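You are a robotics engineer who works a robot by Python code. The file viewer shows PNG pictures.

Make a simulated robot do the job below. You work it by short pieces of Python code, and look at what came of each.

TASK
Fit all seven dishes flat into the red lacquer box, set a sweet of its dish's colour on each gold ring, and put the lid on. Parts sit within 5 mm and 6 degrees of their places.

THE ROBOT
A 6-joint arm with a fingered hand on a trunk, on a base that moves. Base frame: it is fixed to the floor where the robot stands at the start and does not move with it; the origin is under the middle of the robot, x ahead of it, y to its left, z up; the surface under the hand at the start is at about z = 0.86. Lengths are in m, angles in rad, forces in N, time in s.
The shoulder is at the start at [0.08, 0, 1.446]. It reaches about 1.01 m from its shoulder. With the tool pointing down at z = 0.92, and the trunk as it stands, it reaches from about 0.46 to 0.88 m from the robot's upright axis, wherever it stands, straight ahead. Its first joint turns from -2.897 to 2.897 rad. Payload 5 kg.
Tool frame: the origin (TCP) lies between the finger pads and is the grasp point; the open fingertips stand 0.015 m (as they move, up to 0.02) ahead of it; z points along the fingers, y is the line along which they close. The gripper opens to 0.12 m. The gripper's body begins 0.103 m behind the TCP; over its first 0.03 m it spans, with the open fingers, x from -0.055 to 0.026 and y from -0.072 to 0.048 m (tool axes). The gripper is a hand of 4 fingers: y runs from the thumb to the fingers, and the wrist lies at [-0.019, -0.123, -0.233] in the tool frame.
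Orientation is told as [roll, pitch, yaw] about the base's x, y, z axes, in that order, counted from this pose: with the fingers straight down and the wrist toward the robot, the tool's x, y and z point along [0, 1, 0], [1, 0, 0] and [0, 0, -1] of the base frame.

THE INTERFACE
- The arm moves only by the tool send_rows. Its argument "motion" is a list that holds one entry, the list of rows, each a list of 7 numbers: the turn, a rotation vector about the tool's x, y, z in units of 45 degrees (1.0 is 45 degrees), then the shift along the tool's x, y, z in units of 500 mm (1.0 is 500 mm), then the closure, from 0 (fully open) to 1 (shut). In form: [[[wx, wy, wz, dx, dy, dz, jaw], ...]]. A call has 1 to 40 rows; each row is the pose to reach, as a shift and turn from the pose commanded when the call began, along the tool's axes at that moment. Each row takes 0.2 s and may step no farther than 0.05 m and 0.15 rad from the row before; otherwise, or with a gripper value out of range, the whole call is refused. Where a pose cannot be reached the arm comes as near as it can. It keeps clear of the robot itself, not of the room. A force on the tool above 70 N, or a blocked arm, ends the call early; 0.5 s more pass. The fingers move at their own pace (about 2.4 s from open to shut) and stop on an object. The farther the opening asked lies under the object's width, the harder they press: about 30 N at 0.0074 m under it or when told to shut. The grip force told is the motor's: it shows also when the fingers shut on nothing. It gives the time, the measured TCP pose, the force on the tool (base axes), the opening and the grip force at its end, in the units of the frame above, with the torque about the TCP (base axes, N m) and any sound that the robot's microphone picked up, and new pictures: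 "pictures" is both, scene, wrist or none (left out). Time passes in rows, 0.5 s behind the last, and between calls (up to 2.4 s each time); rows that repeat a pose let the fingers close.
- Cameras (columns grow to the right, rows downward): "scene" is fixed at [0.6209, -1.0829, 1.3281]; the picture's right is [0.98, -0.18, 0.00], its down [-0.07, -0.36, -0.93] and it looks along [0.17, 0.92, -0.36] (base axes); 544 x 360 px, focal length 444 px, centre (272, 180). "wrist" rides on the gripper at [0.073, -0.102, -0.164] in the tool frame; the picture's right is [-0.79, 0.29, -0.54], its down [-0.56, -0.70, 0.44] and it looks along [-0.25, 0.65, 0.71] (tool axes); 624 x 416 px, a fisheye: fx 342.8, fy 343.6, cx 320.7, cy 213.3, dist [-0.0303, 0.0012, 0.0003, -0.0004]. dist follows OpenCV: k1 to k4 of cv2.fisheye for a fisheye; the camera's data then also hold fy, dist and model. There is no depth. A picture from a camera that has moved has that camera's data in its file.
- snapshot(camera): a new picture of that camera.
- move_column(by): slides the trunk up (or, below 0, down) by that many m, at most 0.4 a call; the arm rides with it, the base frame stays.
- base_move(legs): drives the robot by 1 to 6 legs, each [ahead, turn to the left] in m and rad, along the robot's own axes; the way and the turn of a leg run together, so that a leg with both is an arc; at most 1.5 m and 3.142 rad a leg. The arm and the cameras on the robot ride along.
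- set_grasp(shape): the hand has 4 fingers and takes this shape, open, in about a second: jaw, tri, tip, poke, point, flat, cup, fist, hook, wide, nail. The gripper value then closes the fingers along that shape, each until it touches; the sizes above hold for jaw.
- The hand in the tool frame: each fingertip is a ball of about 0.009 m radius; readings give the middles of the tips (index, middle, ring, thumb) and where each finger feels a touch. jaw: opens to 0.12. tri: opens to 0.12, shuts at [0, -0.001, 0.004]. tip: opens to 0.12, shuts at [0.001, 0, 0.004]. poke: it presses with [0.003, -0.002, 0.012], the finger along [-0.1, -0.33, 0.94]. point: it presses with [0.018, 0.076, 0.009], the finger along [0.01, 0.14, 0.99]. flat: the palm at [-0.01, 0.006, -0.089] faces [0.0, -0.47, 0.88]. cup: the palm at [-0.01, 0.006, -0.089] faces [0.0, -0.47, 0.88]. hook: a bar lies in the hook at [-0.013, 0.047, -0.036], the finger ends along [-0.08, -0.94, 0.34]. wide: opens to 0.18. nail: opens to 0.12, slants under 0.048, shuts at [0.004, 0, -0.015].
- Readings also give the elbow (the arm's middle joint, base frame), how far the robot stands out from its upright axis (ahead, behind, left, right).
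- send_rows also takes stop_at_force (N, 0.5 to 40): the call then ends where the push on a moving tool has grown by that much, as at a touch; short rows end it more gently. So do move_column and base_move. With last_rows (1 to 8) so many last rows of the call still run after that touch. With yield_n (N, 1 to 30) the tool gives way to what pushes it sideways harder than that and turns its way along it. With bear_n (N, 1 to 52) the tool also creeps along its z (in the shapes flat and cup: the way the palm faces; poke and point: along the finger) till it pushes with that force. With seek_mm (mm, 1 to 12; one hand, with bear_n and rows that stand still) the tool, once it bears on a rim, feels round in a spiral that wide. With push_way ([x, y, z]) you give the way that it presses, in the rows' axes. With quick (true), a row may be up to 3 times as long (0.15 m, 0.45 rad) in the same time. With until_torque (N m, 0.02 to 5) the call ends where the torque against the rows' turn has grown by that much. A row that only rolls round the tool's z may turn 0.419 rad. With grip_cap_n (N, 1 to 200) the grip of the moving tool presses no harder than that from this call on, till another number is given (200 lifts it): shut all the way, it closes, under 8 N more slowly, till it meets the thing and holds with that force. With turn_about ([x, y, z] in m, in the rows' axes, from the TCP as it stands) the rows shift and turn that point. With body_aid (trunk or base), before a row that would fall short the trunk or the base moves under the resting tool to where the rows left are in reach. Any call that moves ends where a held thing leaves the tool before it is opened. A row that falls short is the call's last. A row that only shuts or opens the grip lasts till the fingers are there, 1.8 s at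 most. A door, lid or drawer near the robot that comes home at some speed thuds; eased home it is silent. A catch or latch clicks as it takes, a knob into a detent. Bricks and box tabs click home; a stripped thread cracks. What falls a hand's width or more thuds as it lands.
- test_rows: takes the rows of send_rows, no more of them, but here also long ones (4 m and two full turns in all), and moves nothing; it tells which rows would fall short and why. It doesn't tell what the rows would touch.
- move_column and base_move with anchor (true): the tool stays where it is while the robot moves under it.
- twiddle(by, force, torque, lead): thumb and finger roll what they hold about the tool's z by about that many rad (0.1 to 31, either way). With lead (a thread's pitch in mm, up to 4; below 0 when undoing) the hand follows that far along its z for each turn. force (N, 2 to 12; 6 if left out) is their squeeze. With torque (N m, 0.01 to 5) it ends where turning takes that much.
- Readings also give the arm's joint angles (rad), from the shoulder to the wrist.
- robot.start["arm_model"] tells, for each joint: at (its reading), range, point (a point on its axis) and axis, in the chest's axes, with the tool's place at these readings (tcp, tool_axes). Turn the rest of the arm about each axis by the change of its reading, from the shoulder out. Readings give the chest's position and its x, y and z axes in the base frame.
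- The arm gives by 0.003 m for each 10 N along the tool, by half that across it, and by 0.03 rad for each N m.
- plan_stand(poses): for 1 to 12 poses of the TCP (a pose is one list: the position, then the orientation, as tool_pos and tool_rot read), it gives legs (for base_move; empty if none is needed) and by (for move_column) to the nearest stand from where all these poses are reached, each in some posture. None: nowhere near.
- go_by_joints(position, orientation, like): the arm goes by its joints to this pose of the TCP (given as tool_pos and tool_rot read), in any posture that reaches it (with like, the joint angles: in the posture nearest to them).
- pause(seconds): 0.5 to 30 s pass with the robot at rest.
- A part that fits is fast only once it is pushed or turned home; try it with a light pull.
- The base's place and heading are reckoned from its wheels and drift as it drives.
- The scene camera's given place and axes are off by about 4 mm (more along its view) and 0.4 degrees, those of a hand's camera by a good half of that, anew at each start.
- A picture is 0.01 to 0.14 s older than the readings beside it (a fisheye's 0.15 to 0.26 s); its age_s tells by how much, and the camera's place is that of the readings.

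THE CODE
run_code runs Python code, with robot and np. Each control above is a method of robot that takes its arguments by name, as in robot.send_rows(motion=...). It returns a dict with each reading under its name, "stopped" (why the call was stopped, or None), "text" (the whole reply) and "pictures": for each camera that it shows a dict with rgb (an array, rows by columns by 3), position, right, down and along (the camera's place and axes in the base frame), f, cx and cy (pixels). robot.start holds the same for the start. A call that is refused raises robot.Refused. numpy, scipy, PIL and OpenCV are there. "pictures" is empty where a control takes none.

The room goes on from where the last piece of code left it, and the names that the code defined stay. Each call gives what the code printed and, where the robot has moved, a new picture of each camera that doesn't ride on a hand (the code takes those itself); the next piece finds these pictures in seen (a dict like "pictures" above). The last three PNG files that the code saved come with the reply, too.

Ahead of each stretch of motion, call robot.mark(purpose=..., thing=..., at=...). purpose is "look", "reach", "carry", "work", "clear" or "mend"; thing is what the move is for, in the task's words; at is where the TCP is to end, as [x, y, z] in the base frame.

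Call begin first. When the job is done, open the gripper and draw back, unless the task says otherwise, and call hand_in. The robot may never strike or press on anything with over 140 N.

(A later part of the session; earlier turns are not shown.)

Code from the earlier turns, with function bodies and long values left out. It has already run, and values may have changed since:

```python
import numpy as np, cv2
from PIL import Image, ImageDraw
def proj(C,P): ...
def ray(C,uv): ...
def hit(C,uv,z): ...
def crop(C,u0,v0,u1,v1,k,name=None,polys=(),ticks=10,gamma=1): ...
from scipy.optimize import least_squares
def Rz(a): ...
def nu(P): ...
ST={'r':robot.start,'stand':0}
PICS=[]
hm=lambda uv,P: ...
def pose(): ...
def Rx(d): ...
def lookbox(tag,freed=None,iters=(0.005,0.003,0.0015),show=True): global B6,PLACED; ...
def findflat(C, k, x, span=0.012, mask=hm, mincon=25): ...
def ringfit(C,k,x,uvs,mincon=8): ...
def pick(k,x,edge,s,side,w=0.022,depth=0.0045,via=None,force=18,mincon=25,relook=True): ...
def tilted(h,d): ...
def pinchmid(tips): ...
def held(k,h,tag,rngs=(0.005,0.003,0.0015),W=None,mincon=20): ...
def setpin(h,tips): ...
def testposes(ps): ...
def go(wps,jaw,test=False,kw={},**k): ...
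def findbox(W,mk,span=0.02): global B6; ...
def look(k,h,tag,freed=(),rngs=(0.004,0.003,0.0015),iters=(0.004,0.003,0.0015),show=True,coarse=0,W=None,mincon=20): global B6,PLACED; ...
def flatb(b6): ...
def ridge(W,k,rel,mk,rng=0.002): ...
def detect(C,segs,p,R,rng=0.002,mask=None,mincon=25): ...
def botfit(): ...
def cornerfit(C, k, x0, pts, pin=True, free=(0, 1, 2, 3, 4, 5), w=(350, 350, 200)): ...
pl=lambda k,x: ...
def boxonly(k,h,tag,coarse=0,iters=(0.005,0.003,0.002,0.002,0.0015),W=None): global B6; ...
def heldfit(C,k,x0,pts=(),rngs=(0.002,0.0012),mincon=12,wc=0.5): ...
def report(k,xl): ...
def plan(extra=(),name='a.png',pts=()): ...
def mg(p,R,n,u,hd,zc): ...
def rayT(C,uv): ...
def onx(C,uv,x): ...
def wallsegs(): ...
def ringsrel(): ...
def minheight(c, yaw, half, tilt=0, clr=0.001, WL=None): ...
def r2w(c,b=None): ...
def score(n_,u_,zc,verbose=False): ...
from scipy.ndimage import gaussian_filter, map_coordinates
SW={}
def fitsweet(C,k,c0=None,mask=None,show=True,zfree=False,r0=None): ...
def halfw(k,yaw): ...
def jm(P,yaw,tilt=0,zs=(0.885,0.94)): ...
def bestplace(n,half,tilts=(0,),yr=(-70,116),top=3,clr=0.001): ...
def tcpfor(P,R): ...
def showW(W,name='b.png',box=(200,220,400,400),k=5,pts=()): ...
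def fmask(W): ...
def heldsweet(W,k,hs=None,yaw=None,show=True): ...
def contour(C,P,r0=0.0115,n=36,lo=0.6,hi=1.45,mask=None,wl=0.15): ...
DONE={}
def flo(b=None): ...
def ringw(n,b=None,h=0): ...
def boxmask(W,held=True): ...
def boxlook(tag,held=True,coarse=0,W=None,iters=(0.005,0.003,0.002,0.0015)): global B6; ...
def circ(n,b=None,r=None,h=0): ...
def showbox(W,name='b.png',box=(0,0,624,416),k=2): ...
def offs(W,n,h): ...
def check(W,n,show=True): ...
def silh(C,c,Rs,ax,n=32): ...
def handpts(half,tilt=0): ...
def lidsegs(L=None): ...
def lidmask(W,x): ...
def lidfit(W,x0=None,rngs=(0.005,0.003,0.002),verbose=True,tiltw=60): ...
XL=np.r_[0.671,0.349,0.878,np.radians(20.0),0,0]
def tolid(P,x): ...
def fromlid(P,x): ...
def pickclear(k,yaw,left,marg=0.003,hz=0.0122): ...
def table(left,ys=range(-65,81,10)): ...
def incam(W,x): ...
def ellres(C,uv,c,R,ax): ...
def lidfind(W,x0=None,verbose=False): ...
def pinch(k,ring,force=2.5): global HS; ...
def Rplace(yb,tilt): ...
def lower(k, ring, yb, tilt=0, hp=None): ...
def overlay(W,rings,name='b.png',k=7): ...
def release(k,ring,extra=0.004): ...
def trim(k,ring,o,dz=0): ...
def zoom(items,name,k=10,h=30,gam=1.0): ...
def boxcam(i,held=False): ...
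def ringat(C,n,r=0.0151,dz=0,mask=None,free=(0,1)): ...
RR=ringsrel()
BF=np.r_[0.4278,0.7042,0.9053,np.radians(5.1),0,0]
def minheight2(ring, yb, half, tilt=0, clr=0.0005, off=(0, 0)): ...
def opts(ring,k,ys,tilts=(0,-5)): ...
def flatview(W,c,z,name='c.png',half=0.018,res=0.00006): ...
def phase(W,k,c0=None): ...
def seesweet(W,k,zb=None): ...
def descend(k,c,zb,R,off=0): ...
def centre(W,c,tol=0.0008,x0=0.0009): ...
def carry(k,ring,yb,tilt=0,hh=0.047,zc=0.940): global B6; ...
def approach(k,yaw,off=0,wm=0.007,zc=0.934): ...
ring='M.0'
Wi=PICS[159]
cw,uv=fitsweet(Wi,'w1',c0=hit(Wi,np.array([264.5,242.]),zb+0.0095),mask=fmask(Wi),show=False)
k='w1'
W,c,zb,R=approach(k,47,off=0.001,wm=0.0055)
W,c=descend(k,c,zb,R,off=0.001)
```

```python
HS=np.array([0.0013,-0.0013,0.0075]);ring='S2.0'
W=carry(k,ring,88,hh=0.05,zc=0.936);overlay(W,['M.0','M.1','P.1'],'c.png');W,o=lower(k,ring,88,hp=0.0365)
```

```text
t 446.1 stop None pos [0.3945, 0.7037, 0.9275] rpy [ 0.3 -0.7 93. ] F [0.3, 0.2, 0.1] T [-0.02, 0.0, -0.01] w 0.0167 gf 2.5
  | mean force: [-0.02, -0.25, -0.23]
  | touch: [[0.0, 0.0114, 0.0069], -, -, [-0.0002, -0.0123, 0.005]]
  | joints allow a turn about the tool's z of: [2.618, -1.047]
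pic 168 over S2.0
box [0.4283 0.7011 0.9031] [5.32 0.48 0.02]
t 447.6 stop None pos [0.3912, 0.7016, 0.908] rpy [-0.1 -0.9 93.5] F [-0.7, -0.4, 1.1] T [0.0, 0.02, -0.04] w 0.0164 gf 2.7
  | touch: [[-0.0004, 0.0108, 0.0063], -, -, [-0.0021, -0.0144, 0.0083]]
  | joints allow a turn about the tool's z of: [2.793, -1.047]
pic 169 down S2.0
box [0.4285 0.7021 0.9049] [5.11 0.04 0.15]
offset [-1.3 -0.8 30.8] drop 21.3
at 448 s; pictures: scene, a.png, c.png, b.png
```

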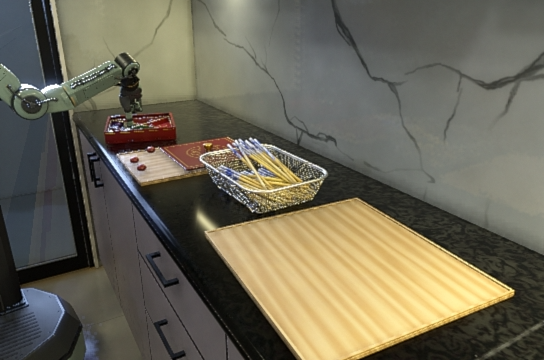

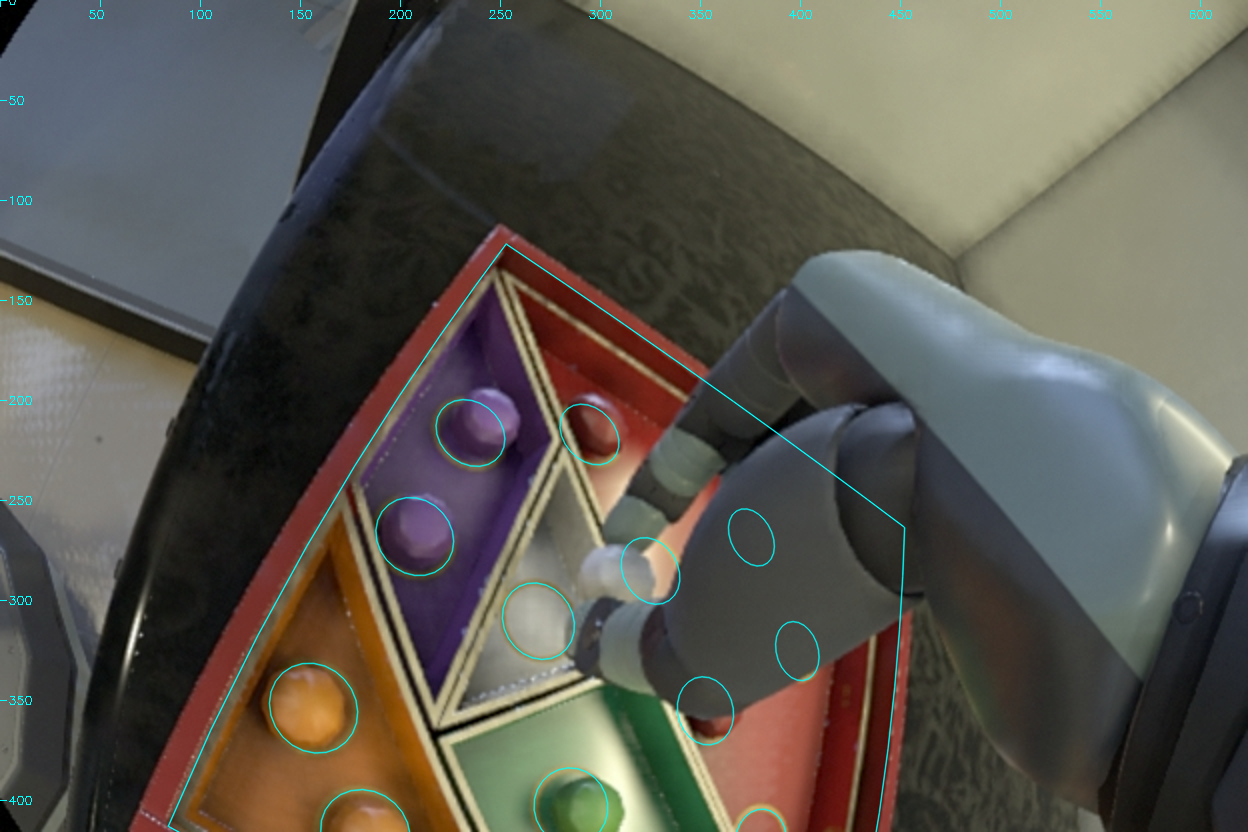

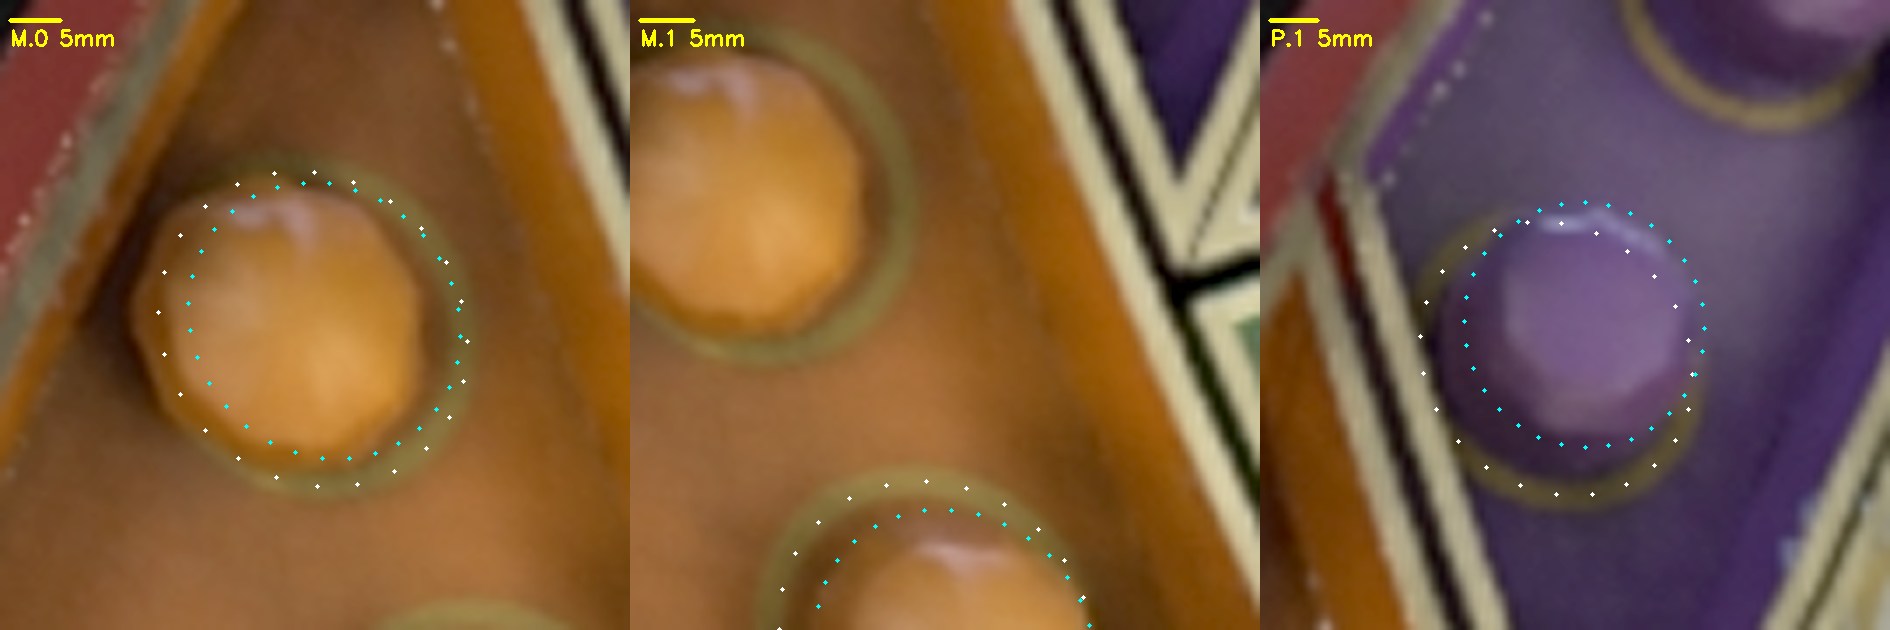

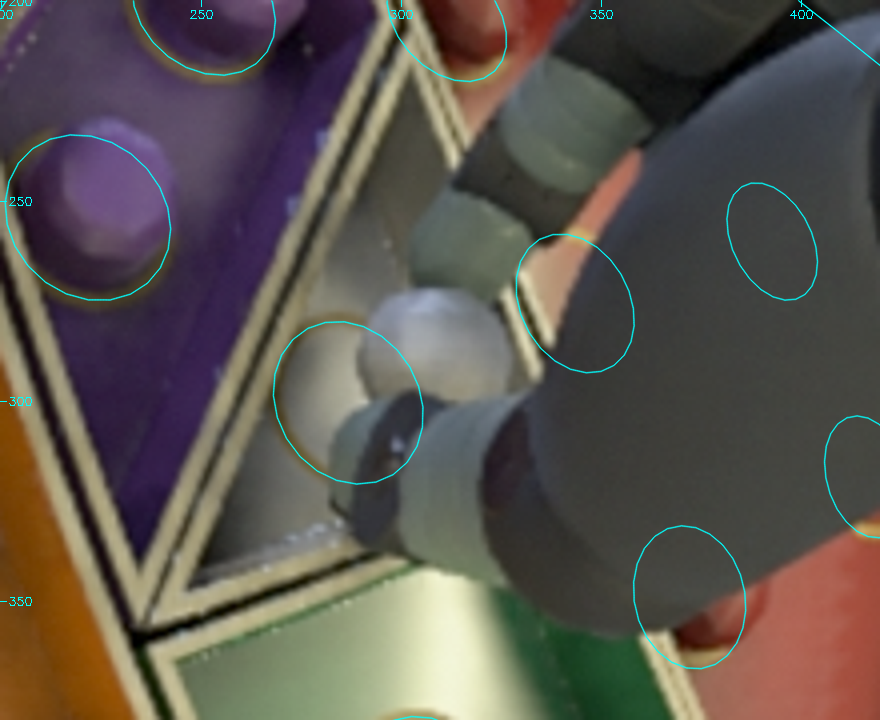

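```python
W,o=trim(k,ring,o+[0,0.2,0],dz=0.0018)
if np.hypot(*o[:2])<1.6: W=release(k,ring,extra=0.0035)
```

```text
t 448.3 stop None pos [0.3929, 0.6999, 0.9084] rpy [-0.1 -1.  93.5] F [0.4, 0.1, -0.1] T [-0.01, 0.0, 0.0] w 0.0164 gf 2.9
  | touch: [[-0.0003, 0.0114, 0.007], -, -, [-0.0016, -0.0136, 0.0061]]
  | joints allow a turn about the tool's z of: [2.793, -1.047]
pic 170 trim S2.0
box [0.4289 0.7022 0.9052] [5.3  0.12 0.33]
offset [-0.9 -0.7 31.5] drop 20.0
t 449.8 stop None pos [0.3921, 0.7023, 0.9092] rpy [-0.2 -1.  93.5] F [-1.1, 2.2, 2.0] T [0.01, 0.0, 0.02] w 0.0241 gf 0.0
  | mean force: [-0.71, 0.82, 0.45]
  | touch: [-, -, -, [-0.0063, -0.0265, 0.0136]]
  | joints allow a turn about the tool's z of: [2.793, -1.047]
tips [[0.001, 0.0222, 0.006], [-0.0121, -0.0037, -0.061], [-0.0328, -0.0071, -0.0707], [0.0009, -0.0246, 0.004]]
pic 171 released S2.0
box [0.4281 0.7016 0.9048] [ 5.29 -0.04  0.51]
at 450 s; pictures: scene, c.png
```

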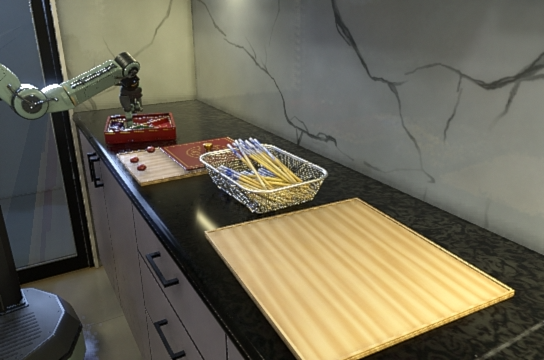

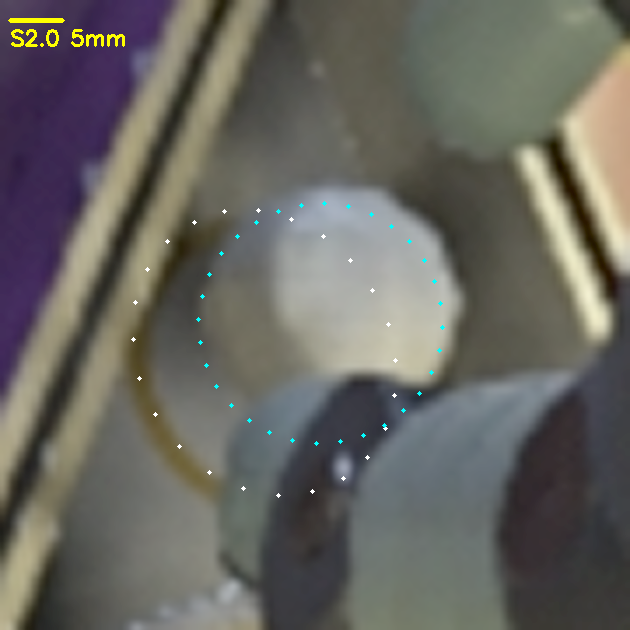

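```python
CAM={}
def bc(i):
    if i not in CAM: CAM[i]=boxcam(i,held=not PICS[i]['tag'].startswith(('released','past','after','clear','check')))
    return CAM[i]
def rect(i,n,res=0.0001,half=0.024,gam=0.75,h=None):
    # the picture laid flat at the sweet's middle height, round ring n; ring drawn as it should appear
    C=bc(i);s=SW[DONE[n]];h=s['h']+0.001 if h is None else h;z=flo()+h;g=np.arange(-half,half,res);X,Y=np.meshgrid(RR[n][0]+g,RR[n][1]-g)
    uv=proj(C,np.stack([X,Y,np.full_like(X,z)],-1).reshape(-1,3)).astype(np.float32).reshape(len(g),len(g),2)
    im=cv2.remap(C['rgb'],uv[...,0],uv[...,1],cv2.INTER_CUBIC);im=(255*(im/255.)**gam).astype(np.uint8)
    px=lambda P:[(int((q[0]-RR[n][0]+half)/res),int((RR[n][1]+half-q[1])/res)) for q in hit(C,proj(C,P),z)]
    a=np.linspace(0,2*np.pi,36,endpoint=False)
    for q in px(np.c_[RR[n][0]+0.0148*np.cos(a),RR[n][1]+0.0148*np.sin(a),np.full(36,flo())]): cv2.circle(im,q,1,(255,255,255),-1)
    for q in px(silh(C,np.r_[RR[n],z],Rz(s['yaw']-BF[3]),s['ax'],48)): cv2.circle(im,q,1,(0,255,255),-1)
    d=np.r_[RR[n],z]-C['position'];cv2.putText(im,'%s #%d view %d deg az %d'%(n,i,np.degrees(np.arctan2(np.hypot(*d[:2]),-d[2])),np.degrees(np.arctan2(d[1],d[0]))),(5,18),0,0.55,(255,255,0),1)
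    cv2.line(im,(5,len(g)-8),(55,len(g)-8),(255,255,0),2);return im
def sheet(items,name='b.png',w=3):
    ims=[rect(*it) for it in items]
    while len(ims)%w: ims.append(np.zeros_like(ims[0]))
    Image.fromarray(np.vstack([np.hstack(ims[i:i+w]) for i in range(0,len(ims),w)])).save(name)
sheet([(168,'M.0'),(171,'M.0'),(164,'M.0'),(168,'P.0'),(171,'P.0'),(144,'P.0'),(168,'M.1'),(162,'M.1'),(132,'M.1')])
```

```text
at 450 s; pictures: b.png
```

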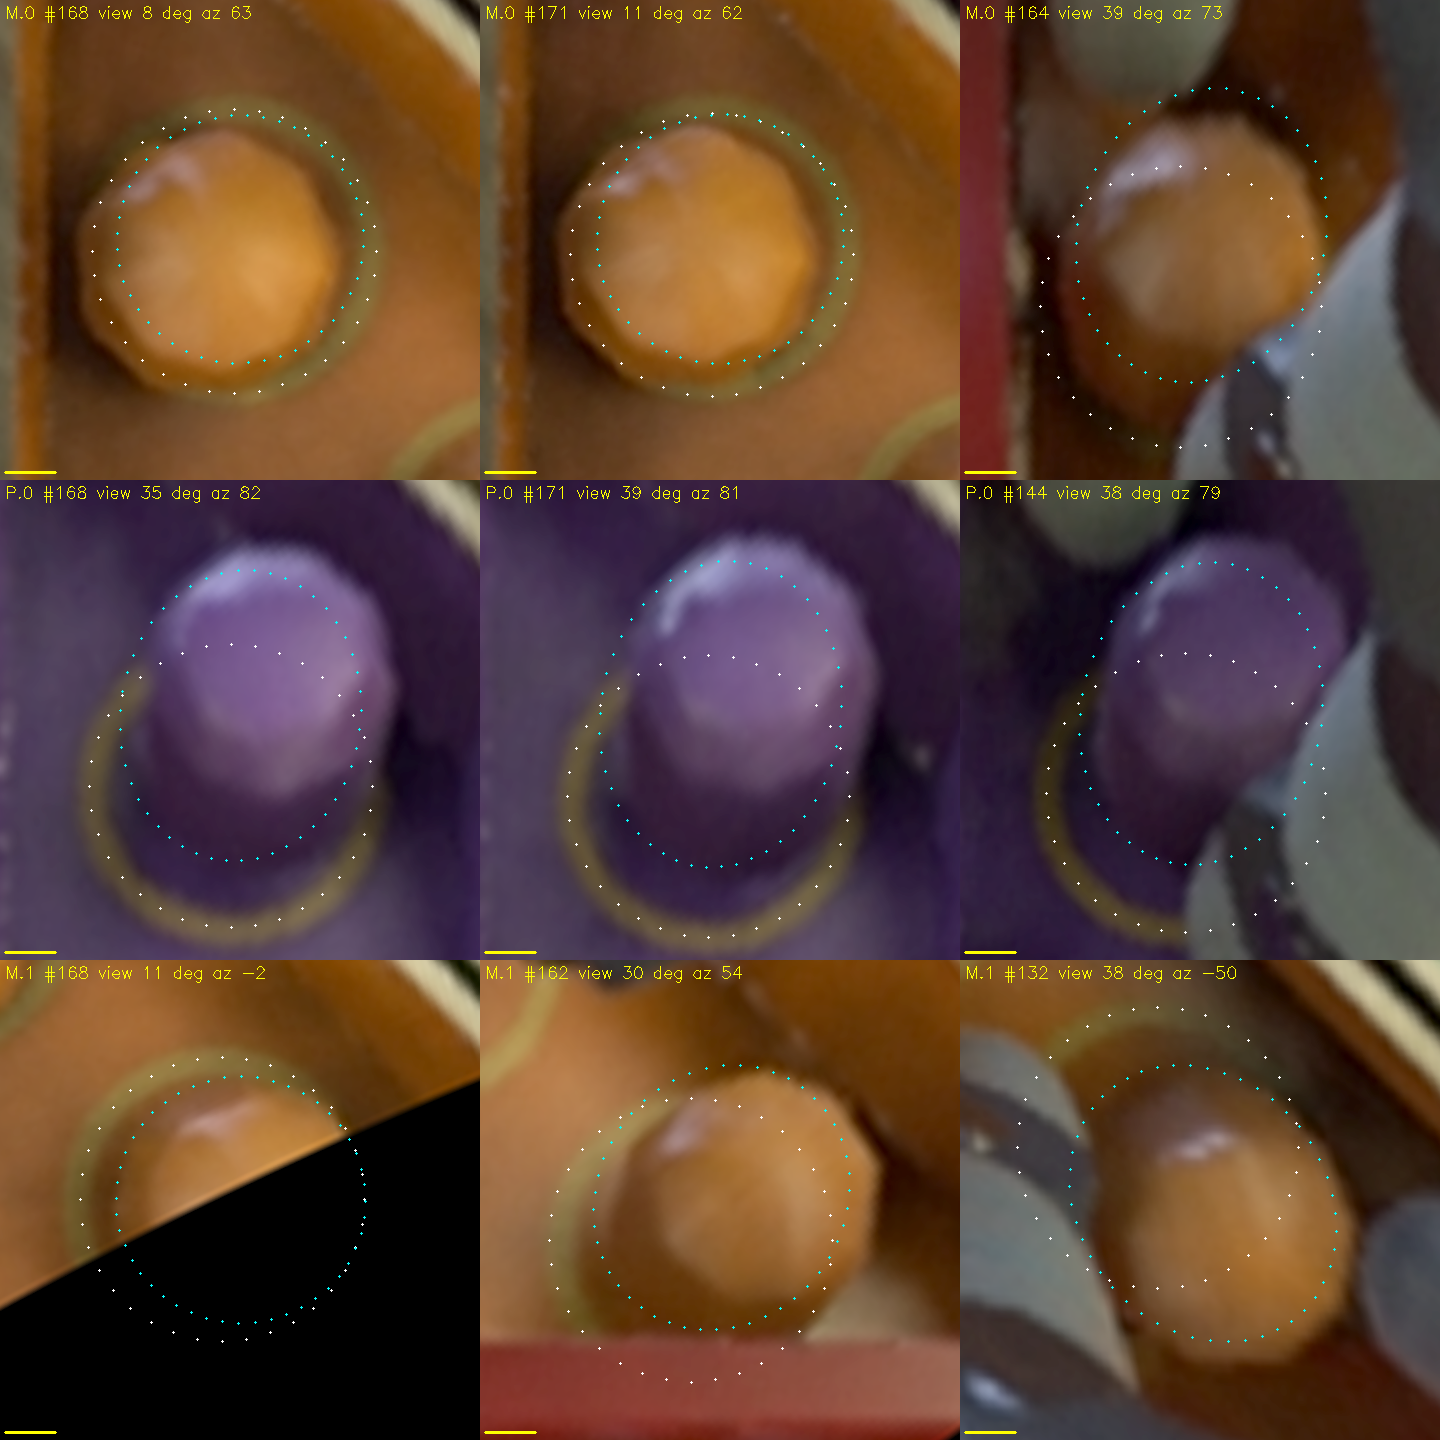

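```python
from scipy.spatial import ConvexHull
def lathe(prof,c,yaw=0,ov=1.0,ph=None,n=9):
    a=(np.arange(n)*2*np.pi/n+ph-yaw) if ph is not None else np.arange(36)*2*np.pi/36
    P=np.concatenate([np.c_[r*ov*np.cos(a),r*np.sin(a),np.full(len(a),z)] for r,z in prof]);return P@Rz(yaw).T+c
def hullres(C,uv,P):
    d=P.mean(0)-C['position'];L=np.linalg.norm(d);d/=L;e1=np.cross(d,[0.3,1,0.1]);e1/=np.linalg.norm(e1);e2=np.cross(d,e1);E=np.stack([e1,e2],1)
    V=P-C['position'];q=(V@E)/(V@d)[:,None]*L;D=ray(C,uv);o=(D@E)/(D@d)[:,None]*L
    eq=ConvexHull(q).equations;return (o@eq[:,:2].T+eq[:,2]).max(1)*1e3
LC={}
def lidcam(i):
    if i not in LC:
        x,o=lidfind(PICS[i]);LC[i]=incam(PICS[i],x) if len(o)>60 else None
    return LC[i]
PROF={}
def fitprof(k,pics,l0,ph,ov=1.0,yaw=0):
    ob=[]
    for i in pics:
        C=lidcam(i)
        if C is None: continue
        q=proj(C,l0)
        if not(22<q[0]<600 and 22<q[1]<396) or fmask(C)(q): continue
        uv=contour(C,l0,r0=0.0122,lo=0.65,hi=1.4,mask=fmask(C),n=60)
        if len(uv)>30: ob.append((i,C,uv))
    p0=np.array([0.009,0.0122,0.011,0.006,0.005,0.012,0.018])
    def un(y): return [(y[4],0),(y[5],y[8]),(y[6],y[9]),(y[7],y[10])]
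    def f(y):
        P=lathe(un(y),np.r_[y[:2],-0.0103],yaw,y[3] if ov!=1 else 1,y[2]);return np.concatenate([hullres(C,uv,P) for i,C,uv in ob]+[(y[4:]-p0)*100,[(y[3]-ov)*5]])
    r=least_squares(f,np.r_[l0[:2],ph,ov,p0],loss='soft_l1',f_scale=0.2,x_scale=[.001,.001,.1,.1]+[.001]*7);y=r.x
    print(k,[o[0] for o in ob],np.round(y[:2]*1e3,1),'was',np.round(l0[:2]*1e3,1),'ph',round(np.degrees(y[2]+XL[3])),'ov %.2f'%y[3],np.round(np.array(un(y))*1e3,1).tolist(),'mad %.2f'%np.median(abs(r.fun)))
    PROF[k[0]]=(un(y),y[3] if ov!=1 else 1.0)
pp=[89,91,92,97,104,105,111,112,113,114,118,119,127,128,133,134,136,145,146]
fitprof('o1',pp,SW['o1']['l'],np.radians(2-20));fitprof('p1',pp,SW['p1']['l'],np.radians(14-20));fitprof('w1',pp,SW['w1']['l'],np.radians(30-20))
fitprof('r1',pp,SW['r1']['l'],np.radians(0-20),ov=1.3,yaw=0.0)
fitprof('g',[89,91,92,97,104,105],SW['g']['l'],0.0)
```

```text
o1 [89, 104, 111, 112, 113, 114, 118, 133, 134, 136, 145, 146] [-231.4   83.6] was [-230.5   81.1] ph 2 ov 1.00 [[10.1, 0.0], [12.9, 6.9], [11.9, 12.0], [1.8, 24.7]] mad 0.18
p1 [89, 91, 92, 97, 111, 112, 113, 114, 118, 119, 127, 128, 133, 134, 136, 145, 146] [-228.3   -6.1] was [-227.4   -6.6] ph 14 ov 1.00 [[11.0, 0.0], [12.2, 11.8], [10.4, 15.4], [1.8, 24.5]] mad 0.25
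w1 [89, 104, 111, 112, 113, 114, 133, 134, 136] [-230.9  125.6] was [-230.8  126.1] ph 30 ov 1.00 [[6.4, 0.0], [12.2, 8.0], [10.3, 16.1], [7.2, 20.1]] mad 0.19
r1 [89, 91, 92, 97, 111, 112, 113, 114, 118, 119, 133, 134, 136, 145, 146] [-231.6   42.3] was [-231.    41.9] ph 2 ov 1.30 [[8.8, 0.0], [11.5, 6.9], [10.7, 10.9], [8.8, 15.3]] mad 0.17
g [89, 91, 92, 97, 104, 105] [-183.5   74.5] was [-183.4   74.5] ph 22 ov 1.00 [[8.5, 0.0], [11.6, 5.7], [11.5, 14.1], [4.9, 22.2]] mad 0.31
at 450 s; pictures: none, as the robot has not moved
```

```python
PROF['o']=([(0.0101,0),(0.0129,0.0069),(0.0119,0.012),(0.006,0.0175)],1.0);PROF['p']=([(0.011,0),(0.0122,0.0118),(0.0104,0.0154),(0.007,0.018)],1.0)
def outlineuv(C,P,n=48):
    uv=proj(C,P);H=uv[ConvexHull(uv).vertices];H=np.vstack([H,H[:1]]);s=np.r_[0,np.cumsum(np.linalg.norm(np.diff(H,axis=0),axis=1))];t=np.linspace(0,s[-1],n,endpoint=False)
    q=np.stack([np.interp(t,s,H[:,j]) for j in (0,1)],1);d=np.roll(q,-1,0)-np.roll(q,1,0);nn=np.stack([d[:,1],-d[:,0]],1);return q,nn/np.linalg.norm(nn,axis=1)[:,None]
def vis(C,n,q,fm):
    ok=np.array([3<a[0]<620 and 3<a[1]<412 and not fm(a) and not hm(a,None) for a in q]);return ok
def match(n,pics,span=0.006,show=True):
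    k=DONE[n];prof,ov=PROF[k[0]];yaw0=SW[k]['yaw']-BF[3];D=[]
    for i in pics:
        C=bc(i);lab=gaussian_filter(cv2.cvtColor(np.ascontiguousarray(C['rgb']),cv2.COLOR_RGB2LAB).astype(float),(0.5,0.5,0));D.append((i,C,lab,fmask(C)))
    def score(x,y,ph,yaw,oks):
        P=lathe(prof,np.r_[RR[n]+[x,y],flo()+0.0005],yaw,ov,ph+yaw);t=0
        for (i,C,lab,fm),ok in zip(D,oks):
            q,nn=outlineuv(C,P);a,b=q+nn*1.1,q-nn*1.1
            v=[np.stack([map_coordinates(lab[...,j],[w[:,1],w[:,0]],order=1,mode='nearest') for j in range(3)],1) for w in (a,b)]
            t+=(np.sqrt(np.linalg.norm((v[0]-v[1])*[0.6,1,1],axis=1))*ok).sum()
        return t
    P0=lathe(prof,np.r_[RR[n],flo()],yaw0,ov,None);oks=[vis(C,n,outlineuv(C,P0)[0],fm) for i,C,lab,fm in D]
    best=max((score(x,y,0.35,yaw0,oks),x,y) for x in np.arange(-span,span+1e-9,0.0008) for y in np.arange(-span,span+1e-9,0.0008))
    best=max((score(best[1]+x,best[2]+y,ph,yaw0+dy,oks),best[1]+x,best[2]+y,ph,yaw0+dy) for x in np.arange(-0.0012,0.00121,0.0003) for y in np.arange(-0.0012,0.00121,0.0003) for ph in (np.radians([0,10,20,30]) if ov==1 else np.radians([0,20])) for dy in ((0,) if ov==1 else np.radians([-10,0,10])))
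    _,x,y,ph,yaw=best;P=lathe(prof,np.r_[RR[n]+[x,y],flo()+0.0005],yaw,ov,ph+yaw);ims=[];ro=[]
    for i,C,lab,fm in D:
        hull=cv2.convexHull(proj(C,P).astype(np.float32));mk=lambda uv,Pp:fm(uv) or hm(uv,Pp) or cv2.pointPolygonTest(hull,(float(uv[0]),float(uv[1])),True)>-2
        try:
            xr,m,dr=ringat(C,n,r=0.0148,mask=mk)
            if m>=12: ro.append(xr[:2]-RR[n])
        except Exception: pass
        q=proj(C,np.r_[RR[n],flo()+0.008]);u0=int(np.clip(q[0]-36,0,552));v0=int(np.clip(q[1]-36,0,344));im=cv2.resize(C['rgb'][v0:v0+72,u0:u0+72],None,fx=6,fy=6,interpolation=cv2.INTER_CUBIC);im=(255*(im/255.)**0.75).astype(np.uint8)
        for t in outlineuv(C,P)[0]: cv2.circle(im,(int((t[0]-u0+.5)*6),int((t[1]-v0+.5)*6)),1,(0,255,255),-1)
        a=np.linspace(0,2*np.pi,36,endpoint=False)
        for t in proj(C,np.c_[RR[n][0]+0.0148*np.cos(a),RR[n][1]+0.0148*np.sin(a),np.full(36,flo())]): cv2.circle(im,(int((t[0]-u0+.5)*6),int((t[1]-v0+.5)*6)),1,(255,255,255),-1)
        cv2.putText(im,'%s #%d'%(n,i),(5,18),0,0.55,(255,255,0),1);ims.append(im)
    r0=np.mean(ro,0) if ro else np.zeros(2);d=np.array([x,y])-r0
    print(n,k,'sweet',np.round(np.array([x,y])*1e3,1),'ring',np.round(r0*1e3,1),len(ro),'=> off',np.round(d*1e3,1),'%.1f mm'%(np.linalg.norm(d)*1e3));return d,ims
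def grid(ims,name='b.png',w=4):
    ims=list(ims)
    while len(ims)%w: ims.append(np.zeros_like(ims[0]))
    Image.fromarray(np.vstack([np.hstack(ims[i:i+w]) for i in range(0,len(ims),w)])).save(name)
A_=[]
for n,pcs in (('M.0',[168,171,164]),('P.0',[168,171,144]),('M.1',[162,132]),('P.1',[168,171]),('S2.0',[171]),('S1.0',[126,130])):
    d,ims=match(n,pcs);A_+=ims
grid(A_)
```

```text
M.0 o1 sweet [-3.9 -1.7] ring [0. 0.] 0 => off [-3.9 -1.7] 4.3 mm
P.0 p2 sweet [2.8 2.3] ring [ 0.3 -0.1] 2 => off [2.5 2.4] 3.5 mm
M.1 o2 sweet [ 2.2 -1.2] ring [0. 0.] 0 => off [ 2.2 -1.2] 2.5 mm
P.1 p1 sweet [-1.2 -3.6] ring [-0.1 -0.1] 1 => off [-1.1 -3.5] 3.6 mm
S2.0 w1 sweet [5.7 6.9] ring [0. 0.] 0 => off [5.7 6.9] 8.9 mm
S1.0 w2 sweet [3.3 1.5] ring [-0.   0.2] 1 => off [3.3 1.3] 3.5 mm
at 450 s; pictures: b.png
```

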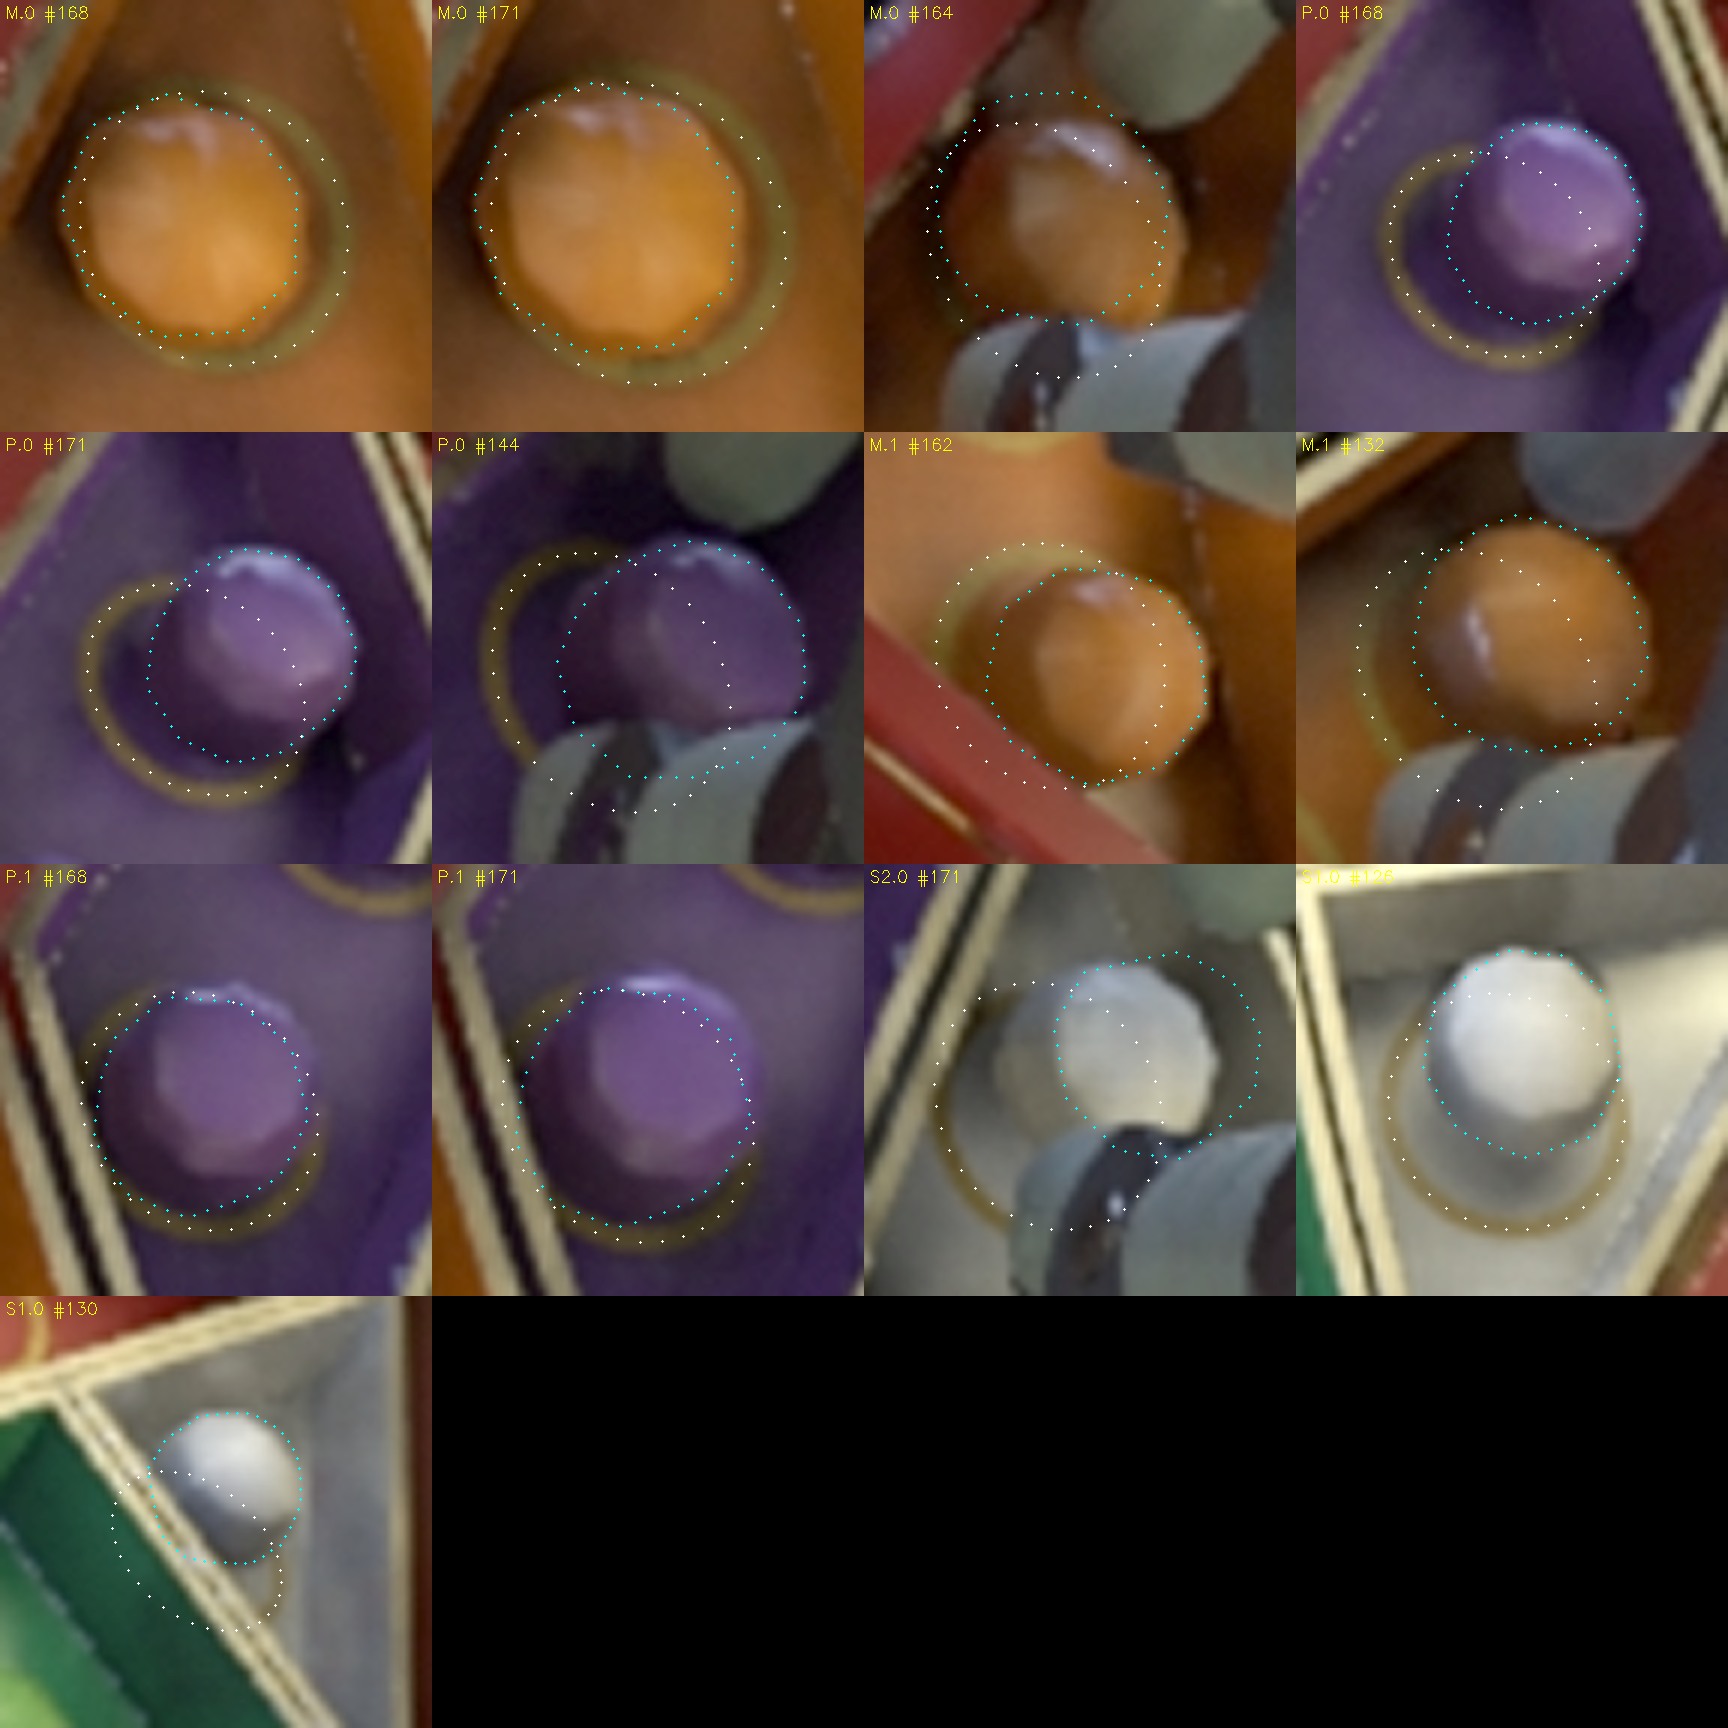

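```python
import inspect
s=robot.snapshot(camera='wrist');Wn=s['pictures']['wrist']
Image.fromarray(cv2.resize(Wn['rgb'],None,fx=2,fy=2,interpolation=cv2.INTER_CUBIC)).save('a.png')
s2=robot.snapshot(camera='scene');Sn=s2['pictures']['scene']
Image.fromarray(cv2.resize(Sn['rgb'],None,fx=2,fy=2,interpolation=cv2.INTER_CUBIC)).save('b.png')
print(pose()); print(ST['r']['text'])
```

```text
(array([0.39254604, 0.70104954, 0.90892732]), array([[-0.99820443, -0.05988595,  0.00126114],
       [-0.05985896,  0.99808414,  0.0156509 ],
       [-0.002196  ,  0.0155473 , -0.99987672]]))
t: 449.8
tool_pos: [0.3921, 0.7023, 0.9092]
tool_rot: [-0.004, -0.017, 1.632]
wrist_force: [-1.1, 2.2, 2.0]
mean force: [-0.71, 0.82, 0.45]
ft_torque: [0.01, 0.0, 0.02]
grip_width: 0.0241
grip_force: 0.0
shape: tip
fingertips: [[0.001, 0.0222, 0.006], [-0.0121, -0.0037, -0.061], [-0.0328, -0.0071, -0.0707], [0.0009, -0.0246, 0.004]]
touch: [-, -, -, [-0.0063, -0.0265, 0.0136]]
joint angles: [-1.595, 0.585, 0.0, 1.358, 0.59, -1.616, -1.011]
elbow: [0.1287, 0.4159, 1.0527]
joints allow a turn about the tool's z of: [2.793, -1.047]
trunk travel left (down, up): [-0.65, 0.19]
robot x, y, heading: [-0.1347, 0.3675, -1.098]
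stands out: [0.296, 0.296, 0.687, 0.338]
chest position: [-0.1354, 0.3692, 1.3705]
chest axes: [[0.4521, -0.892, 0.0002], [0.892, 0.4521, 0.0], [-0.0001, 0.0002, 1.0]]
at 450 s; pictures: a.png, b.png
```

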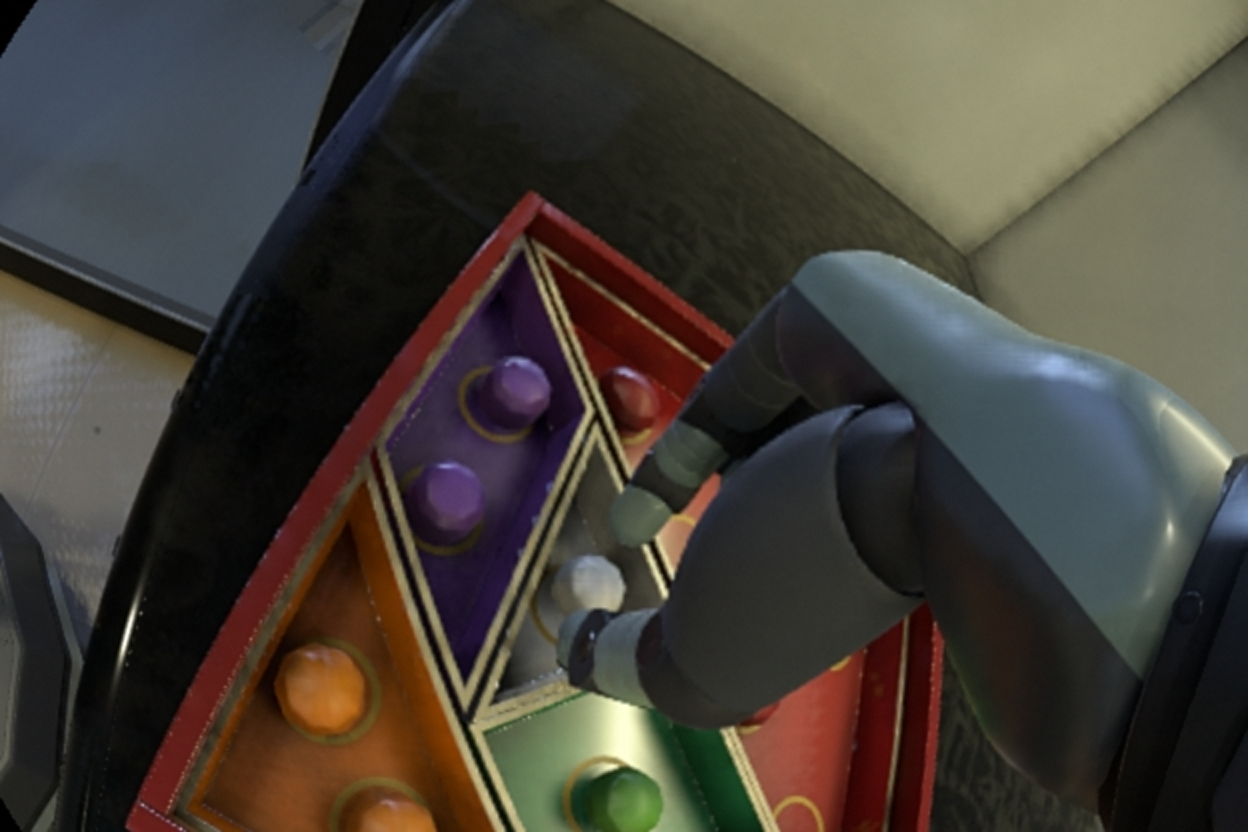

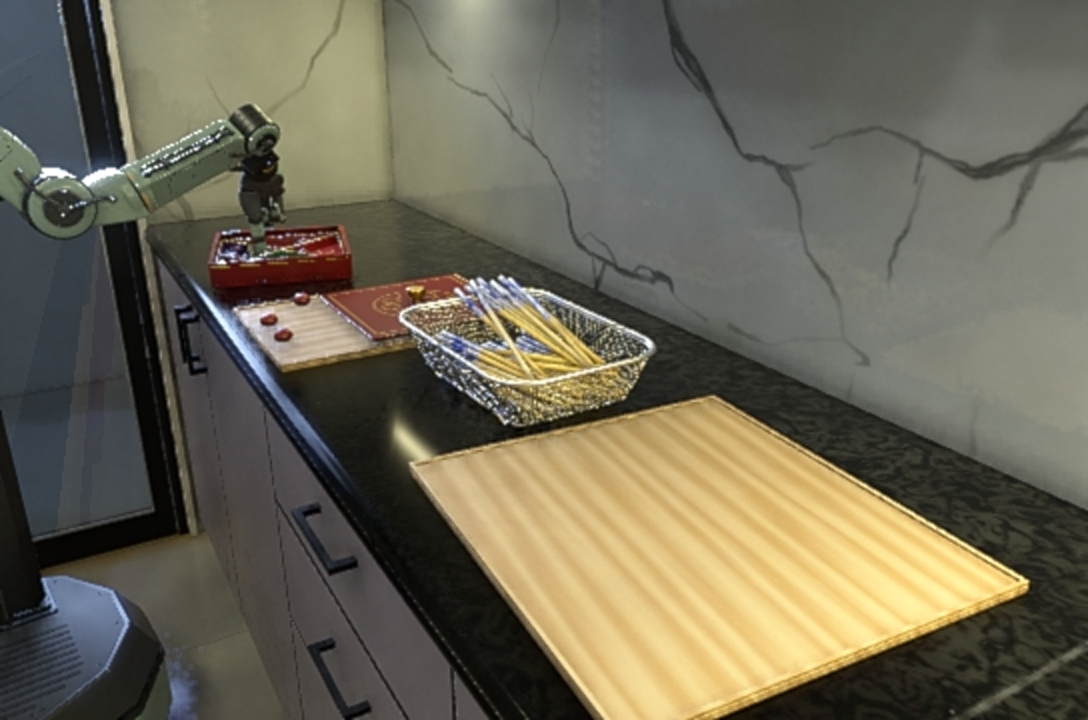

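```python
W=boxlook('check still',held=False);i=len(PICS)-1
sheet([(i,'M.0'),(i,'P.1'),(i,'P.0'),(i,'S2.0'),(i,'Q.0'),(i,'A.2')],'a.png')
ims=[]
for n in ['M.0','P.1','P.0']:
    d,im=match(n,[i]);ims+=im
Image.fromarray(np.hstack(ims)).save('b.png')
print([(j,PICS[j]['tag']) for j in range(len(PICS)-30,len(PICS))])
```

```text
pic 172 check still
box [0.4281 0.7016 0.9049] [ 5.29 -0.1   0.57]
M.0 o1 sweet [-3.6 -1.5] ring [0. 0.] 0 => off [-3.6 -1.5] 3.9 mm
P.1 p1 sweet [-0.7 -3.3] ring [0.2 0.6] 1 => off [-0.9 -3.9] 4.0 mm
P.0 p2 sweet [3.1 2. ] ring [ 0.3 -0. ] 1 => off [2.8 2. ] 3.5 mm
[(143, 'down P.0'), (144, 'released P.0'), (145, 'low r5'), (146, 'down r5'), (147, 'lifted r5'), (148, 'over B.1'), (149, 'down B.1'), (150, 'trim B.1'), (151, 'released B.1'), (152, 'low p1'), (153, 'down p1'), (154, 'lifted p1'), (155, 'creep p1'), (156, 'over P.1'), (157, 'down P.1'), (158, 'released P.1'), (159, 'low o1'), (160, 'down o1'), (161, 'lifted o1'), (162, 'over M.0'), (163, 'down M.0'), (164, 'released M.0'), (165, 'low w1'), (166, 'down w1'), (167, 'lifted w1'), (168, 'over S2.0'), (169, 'down S2.0'), (170, 'trim S2.0'), (171, 'released S2.0'), (172, 'check still')]
at 450 s; pictures: a.png, b.png
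```

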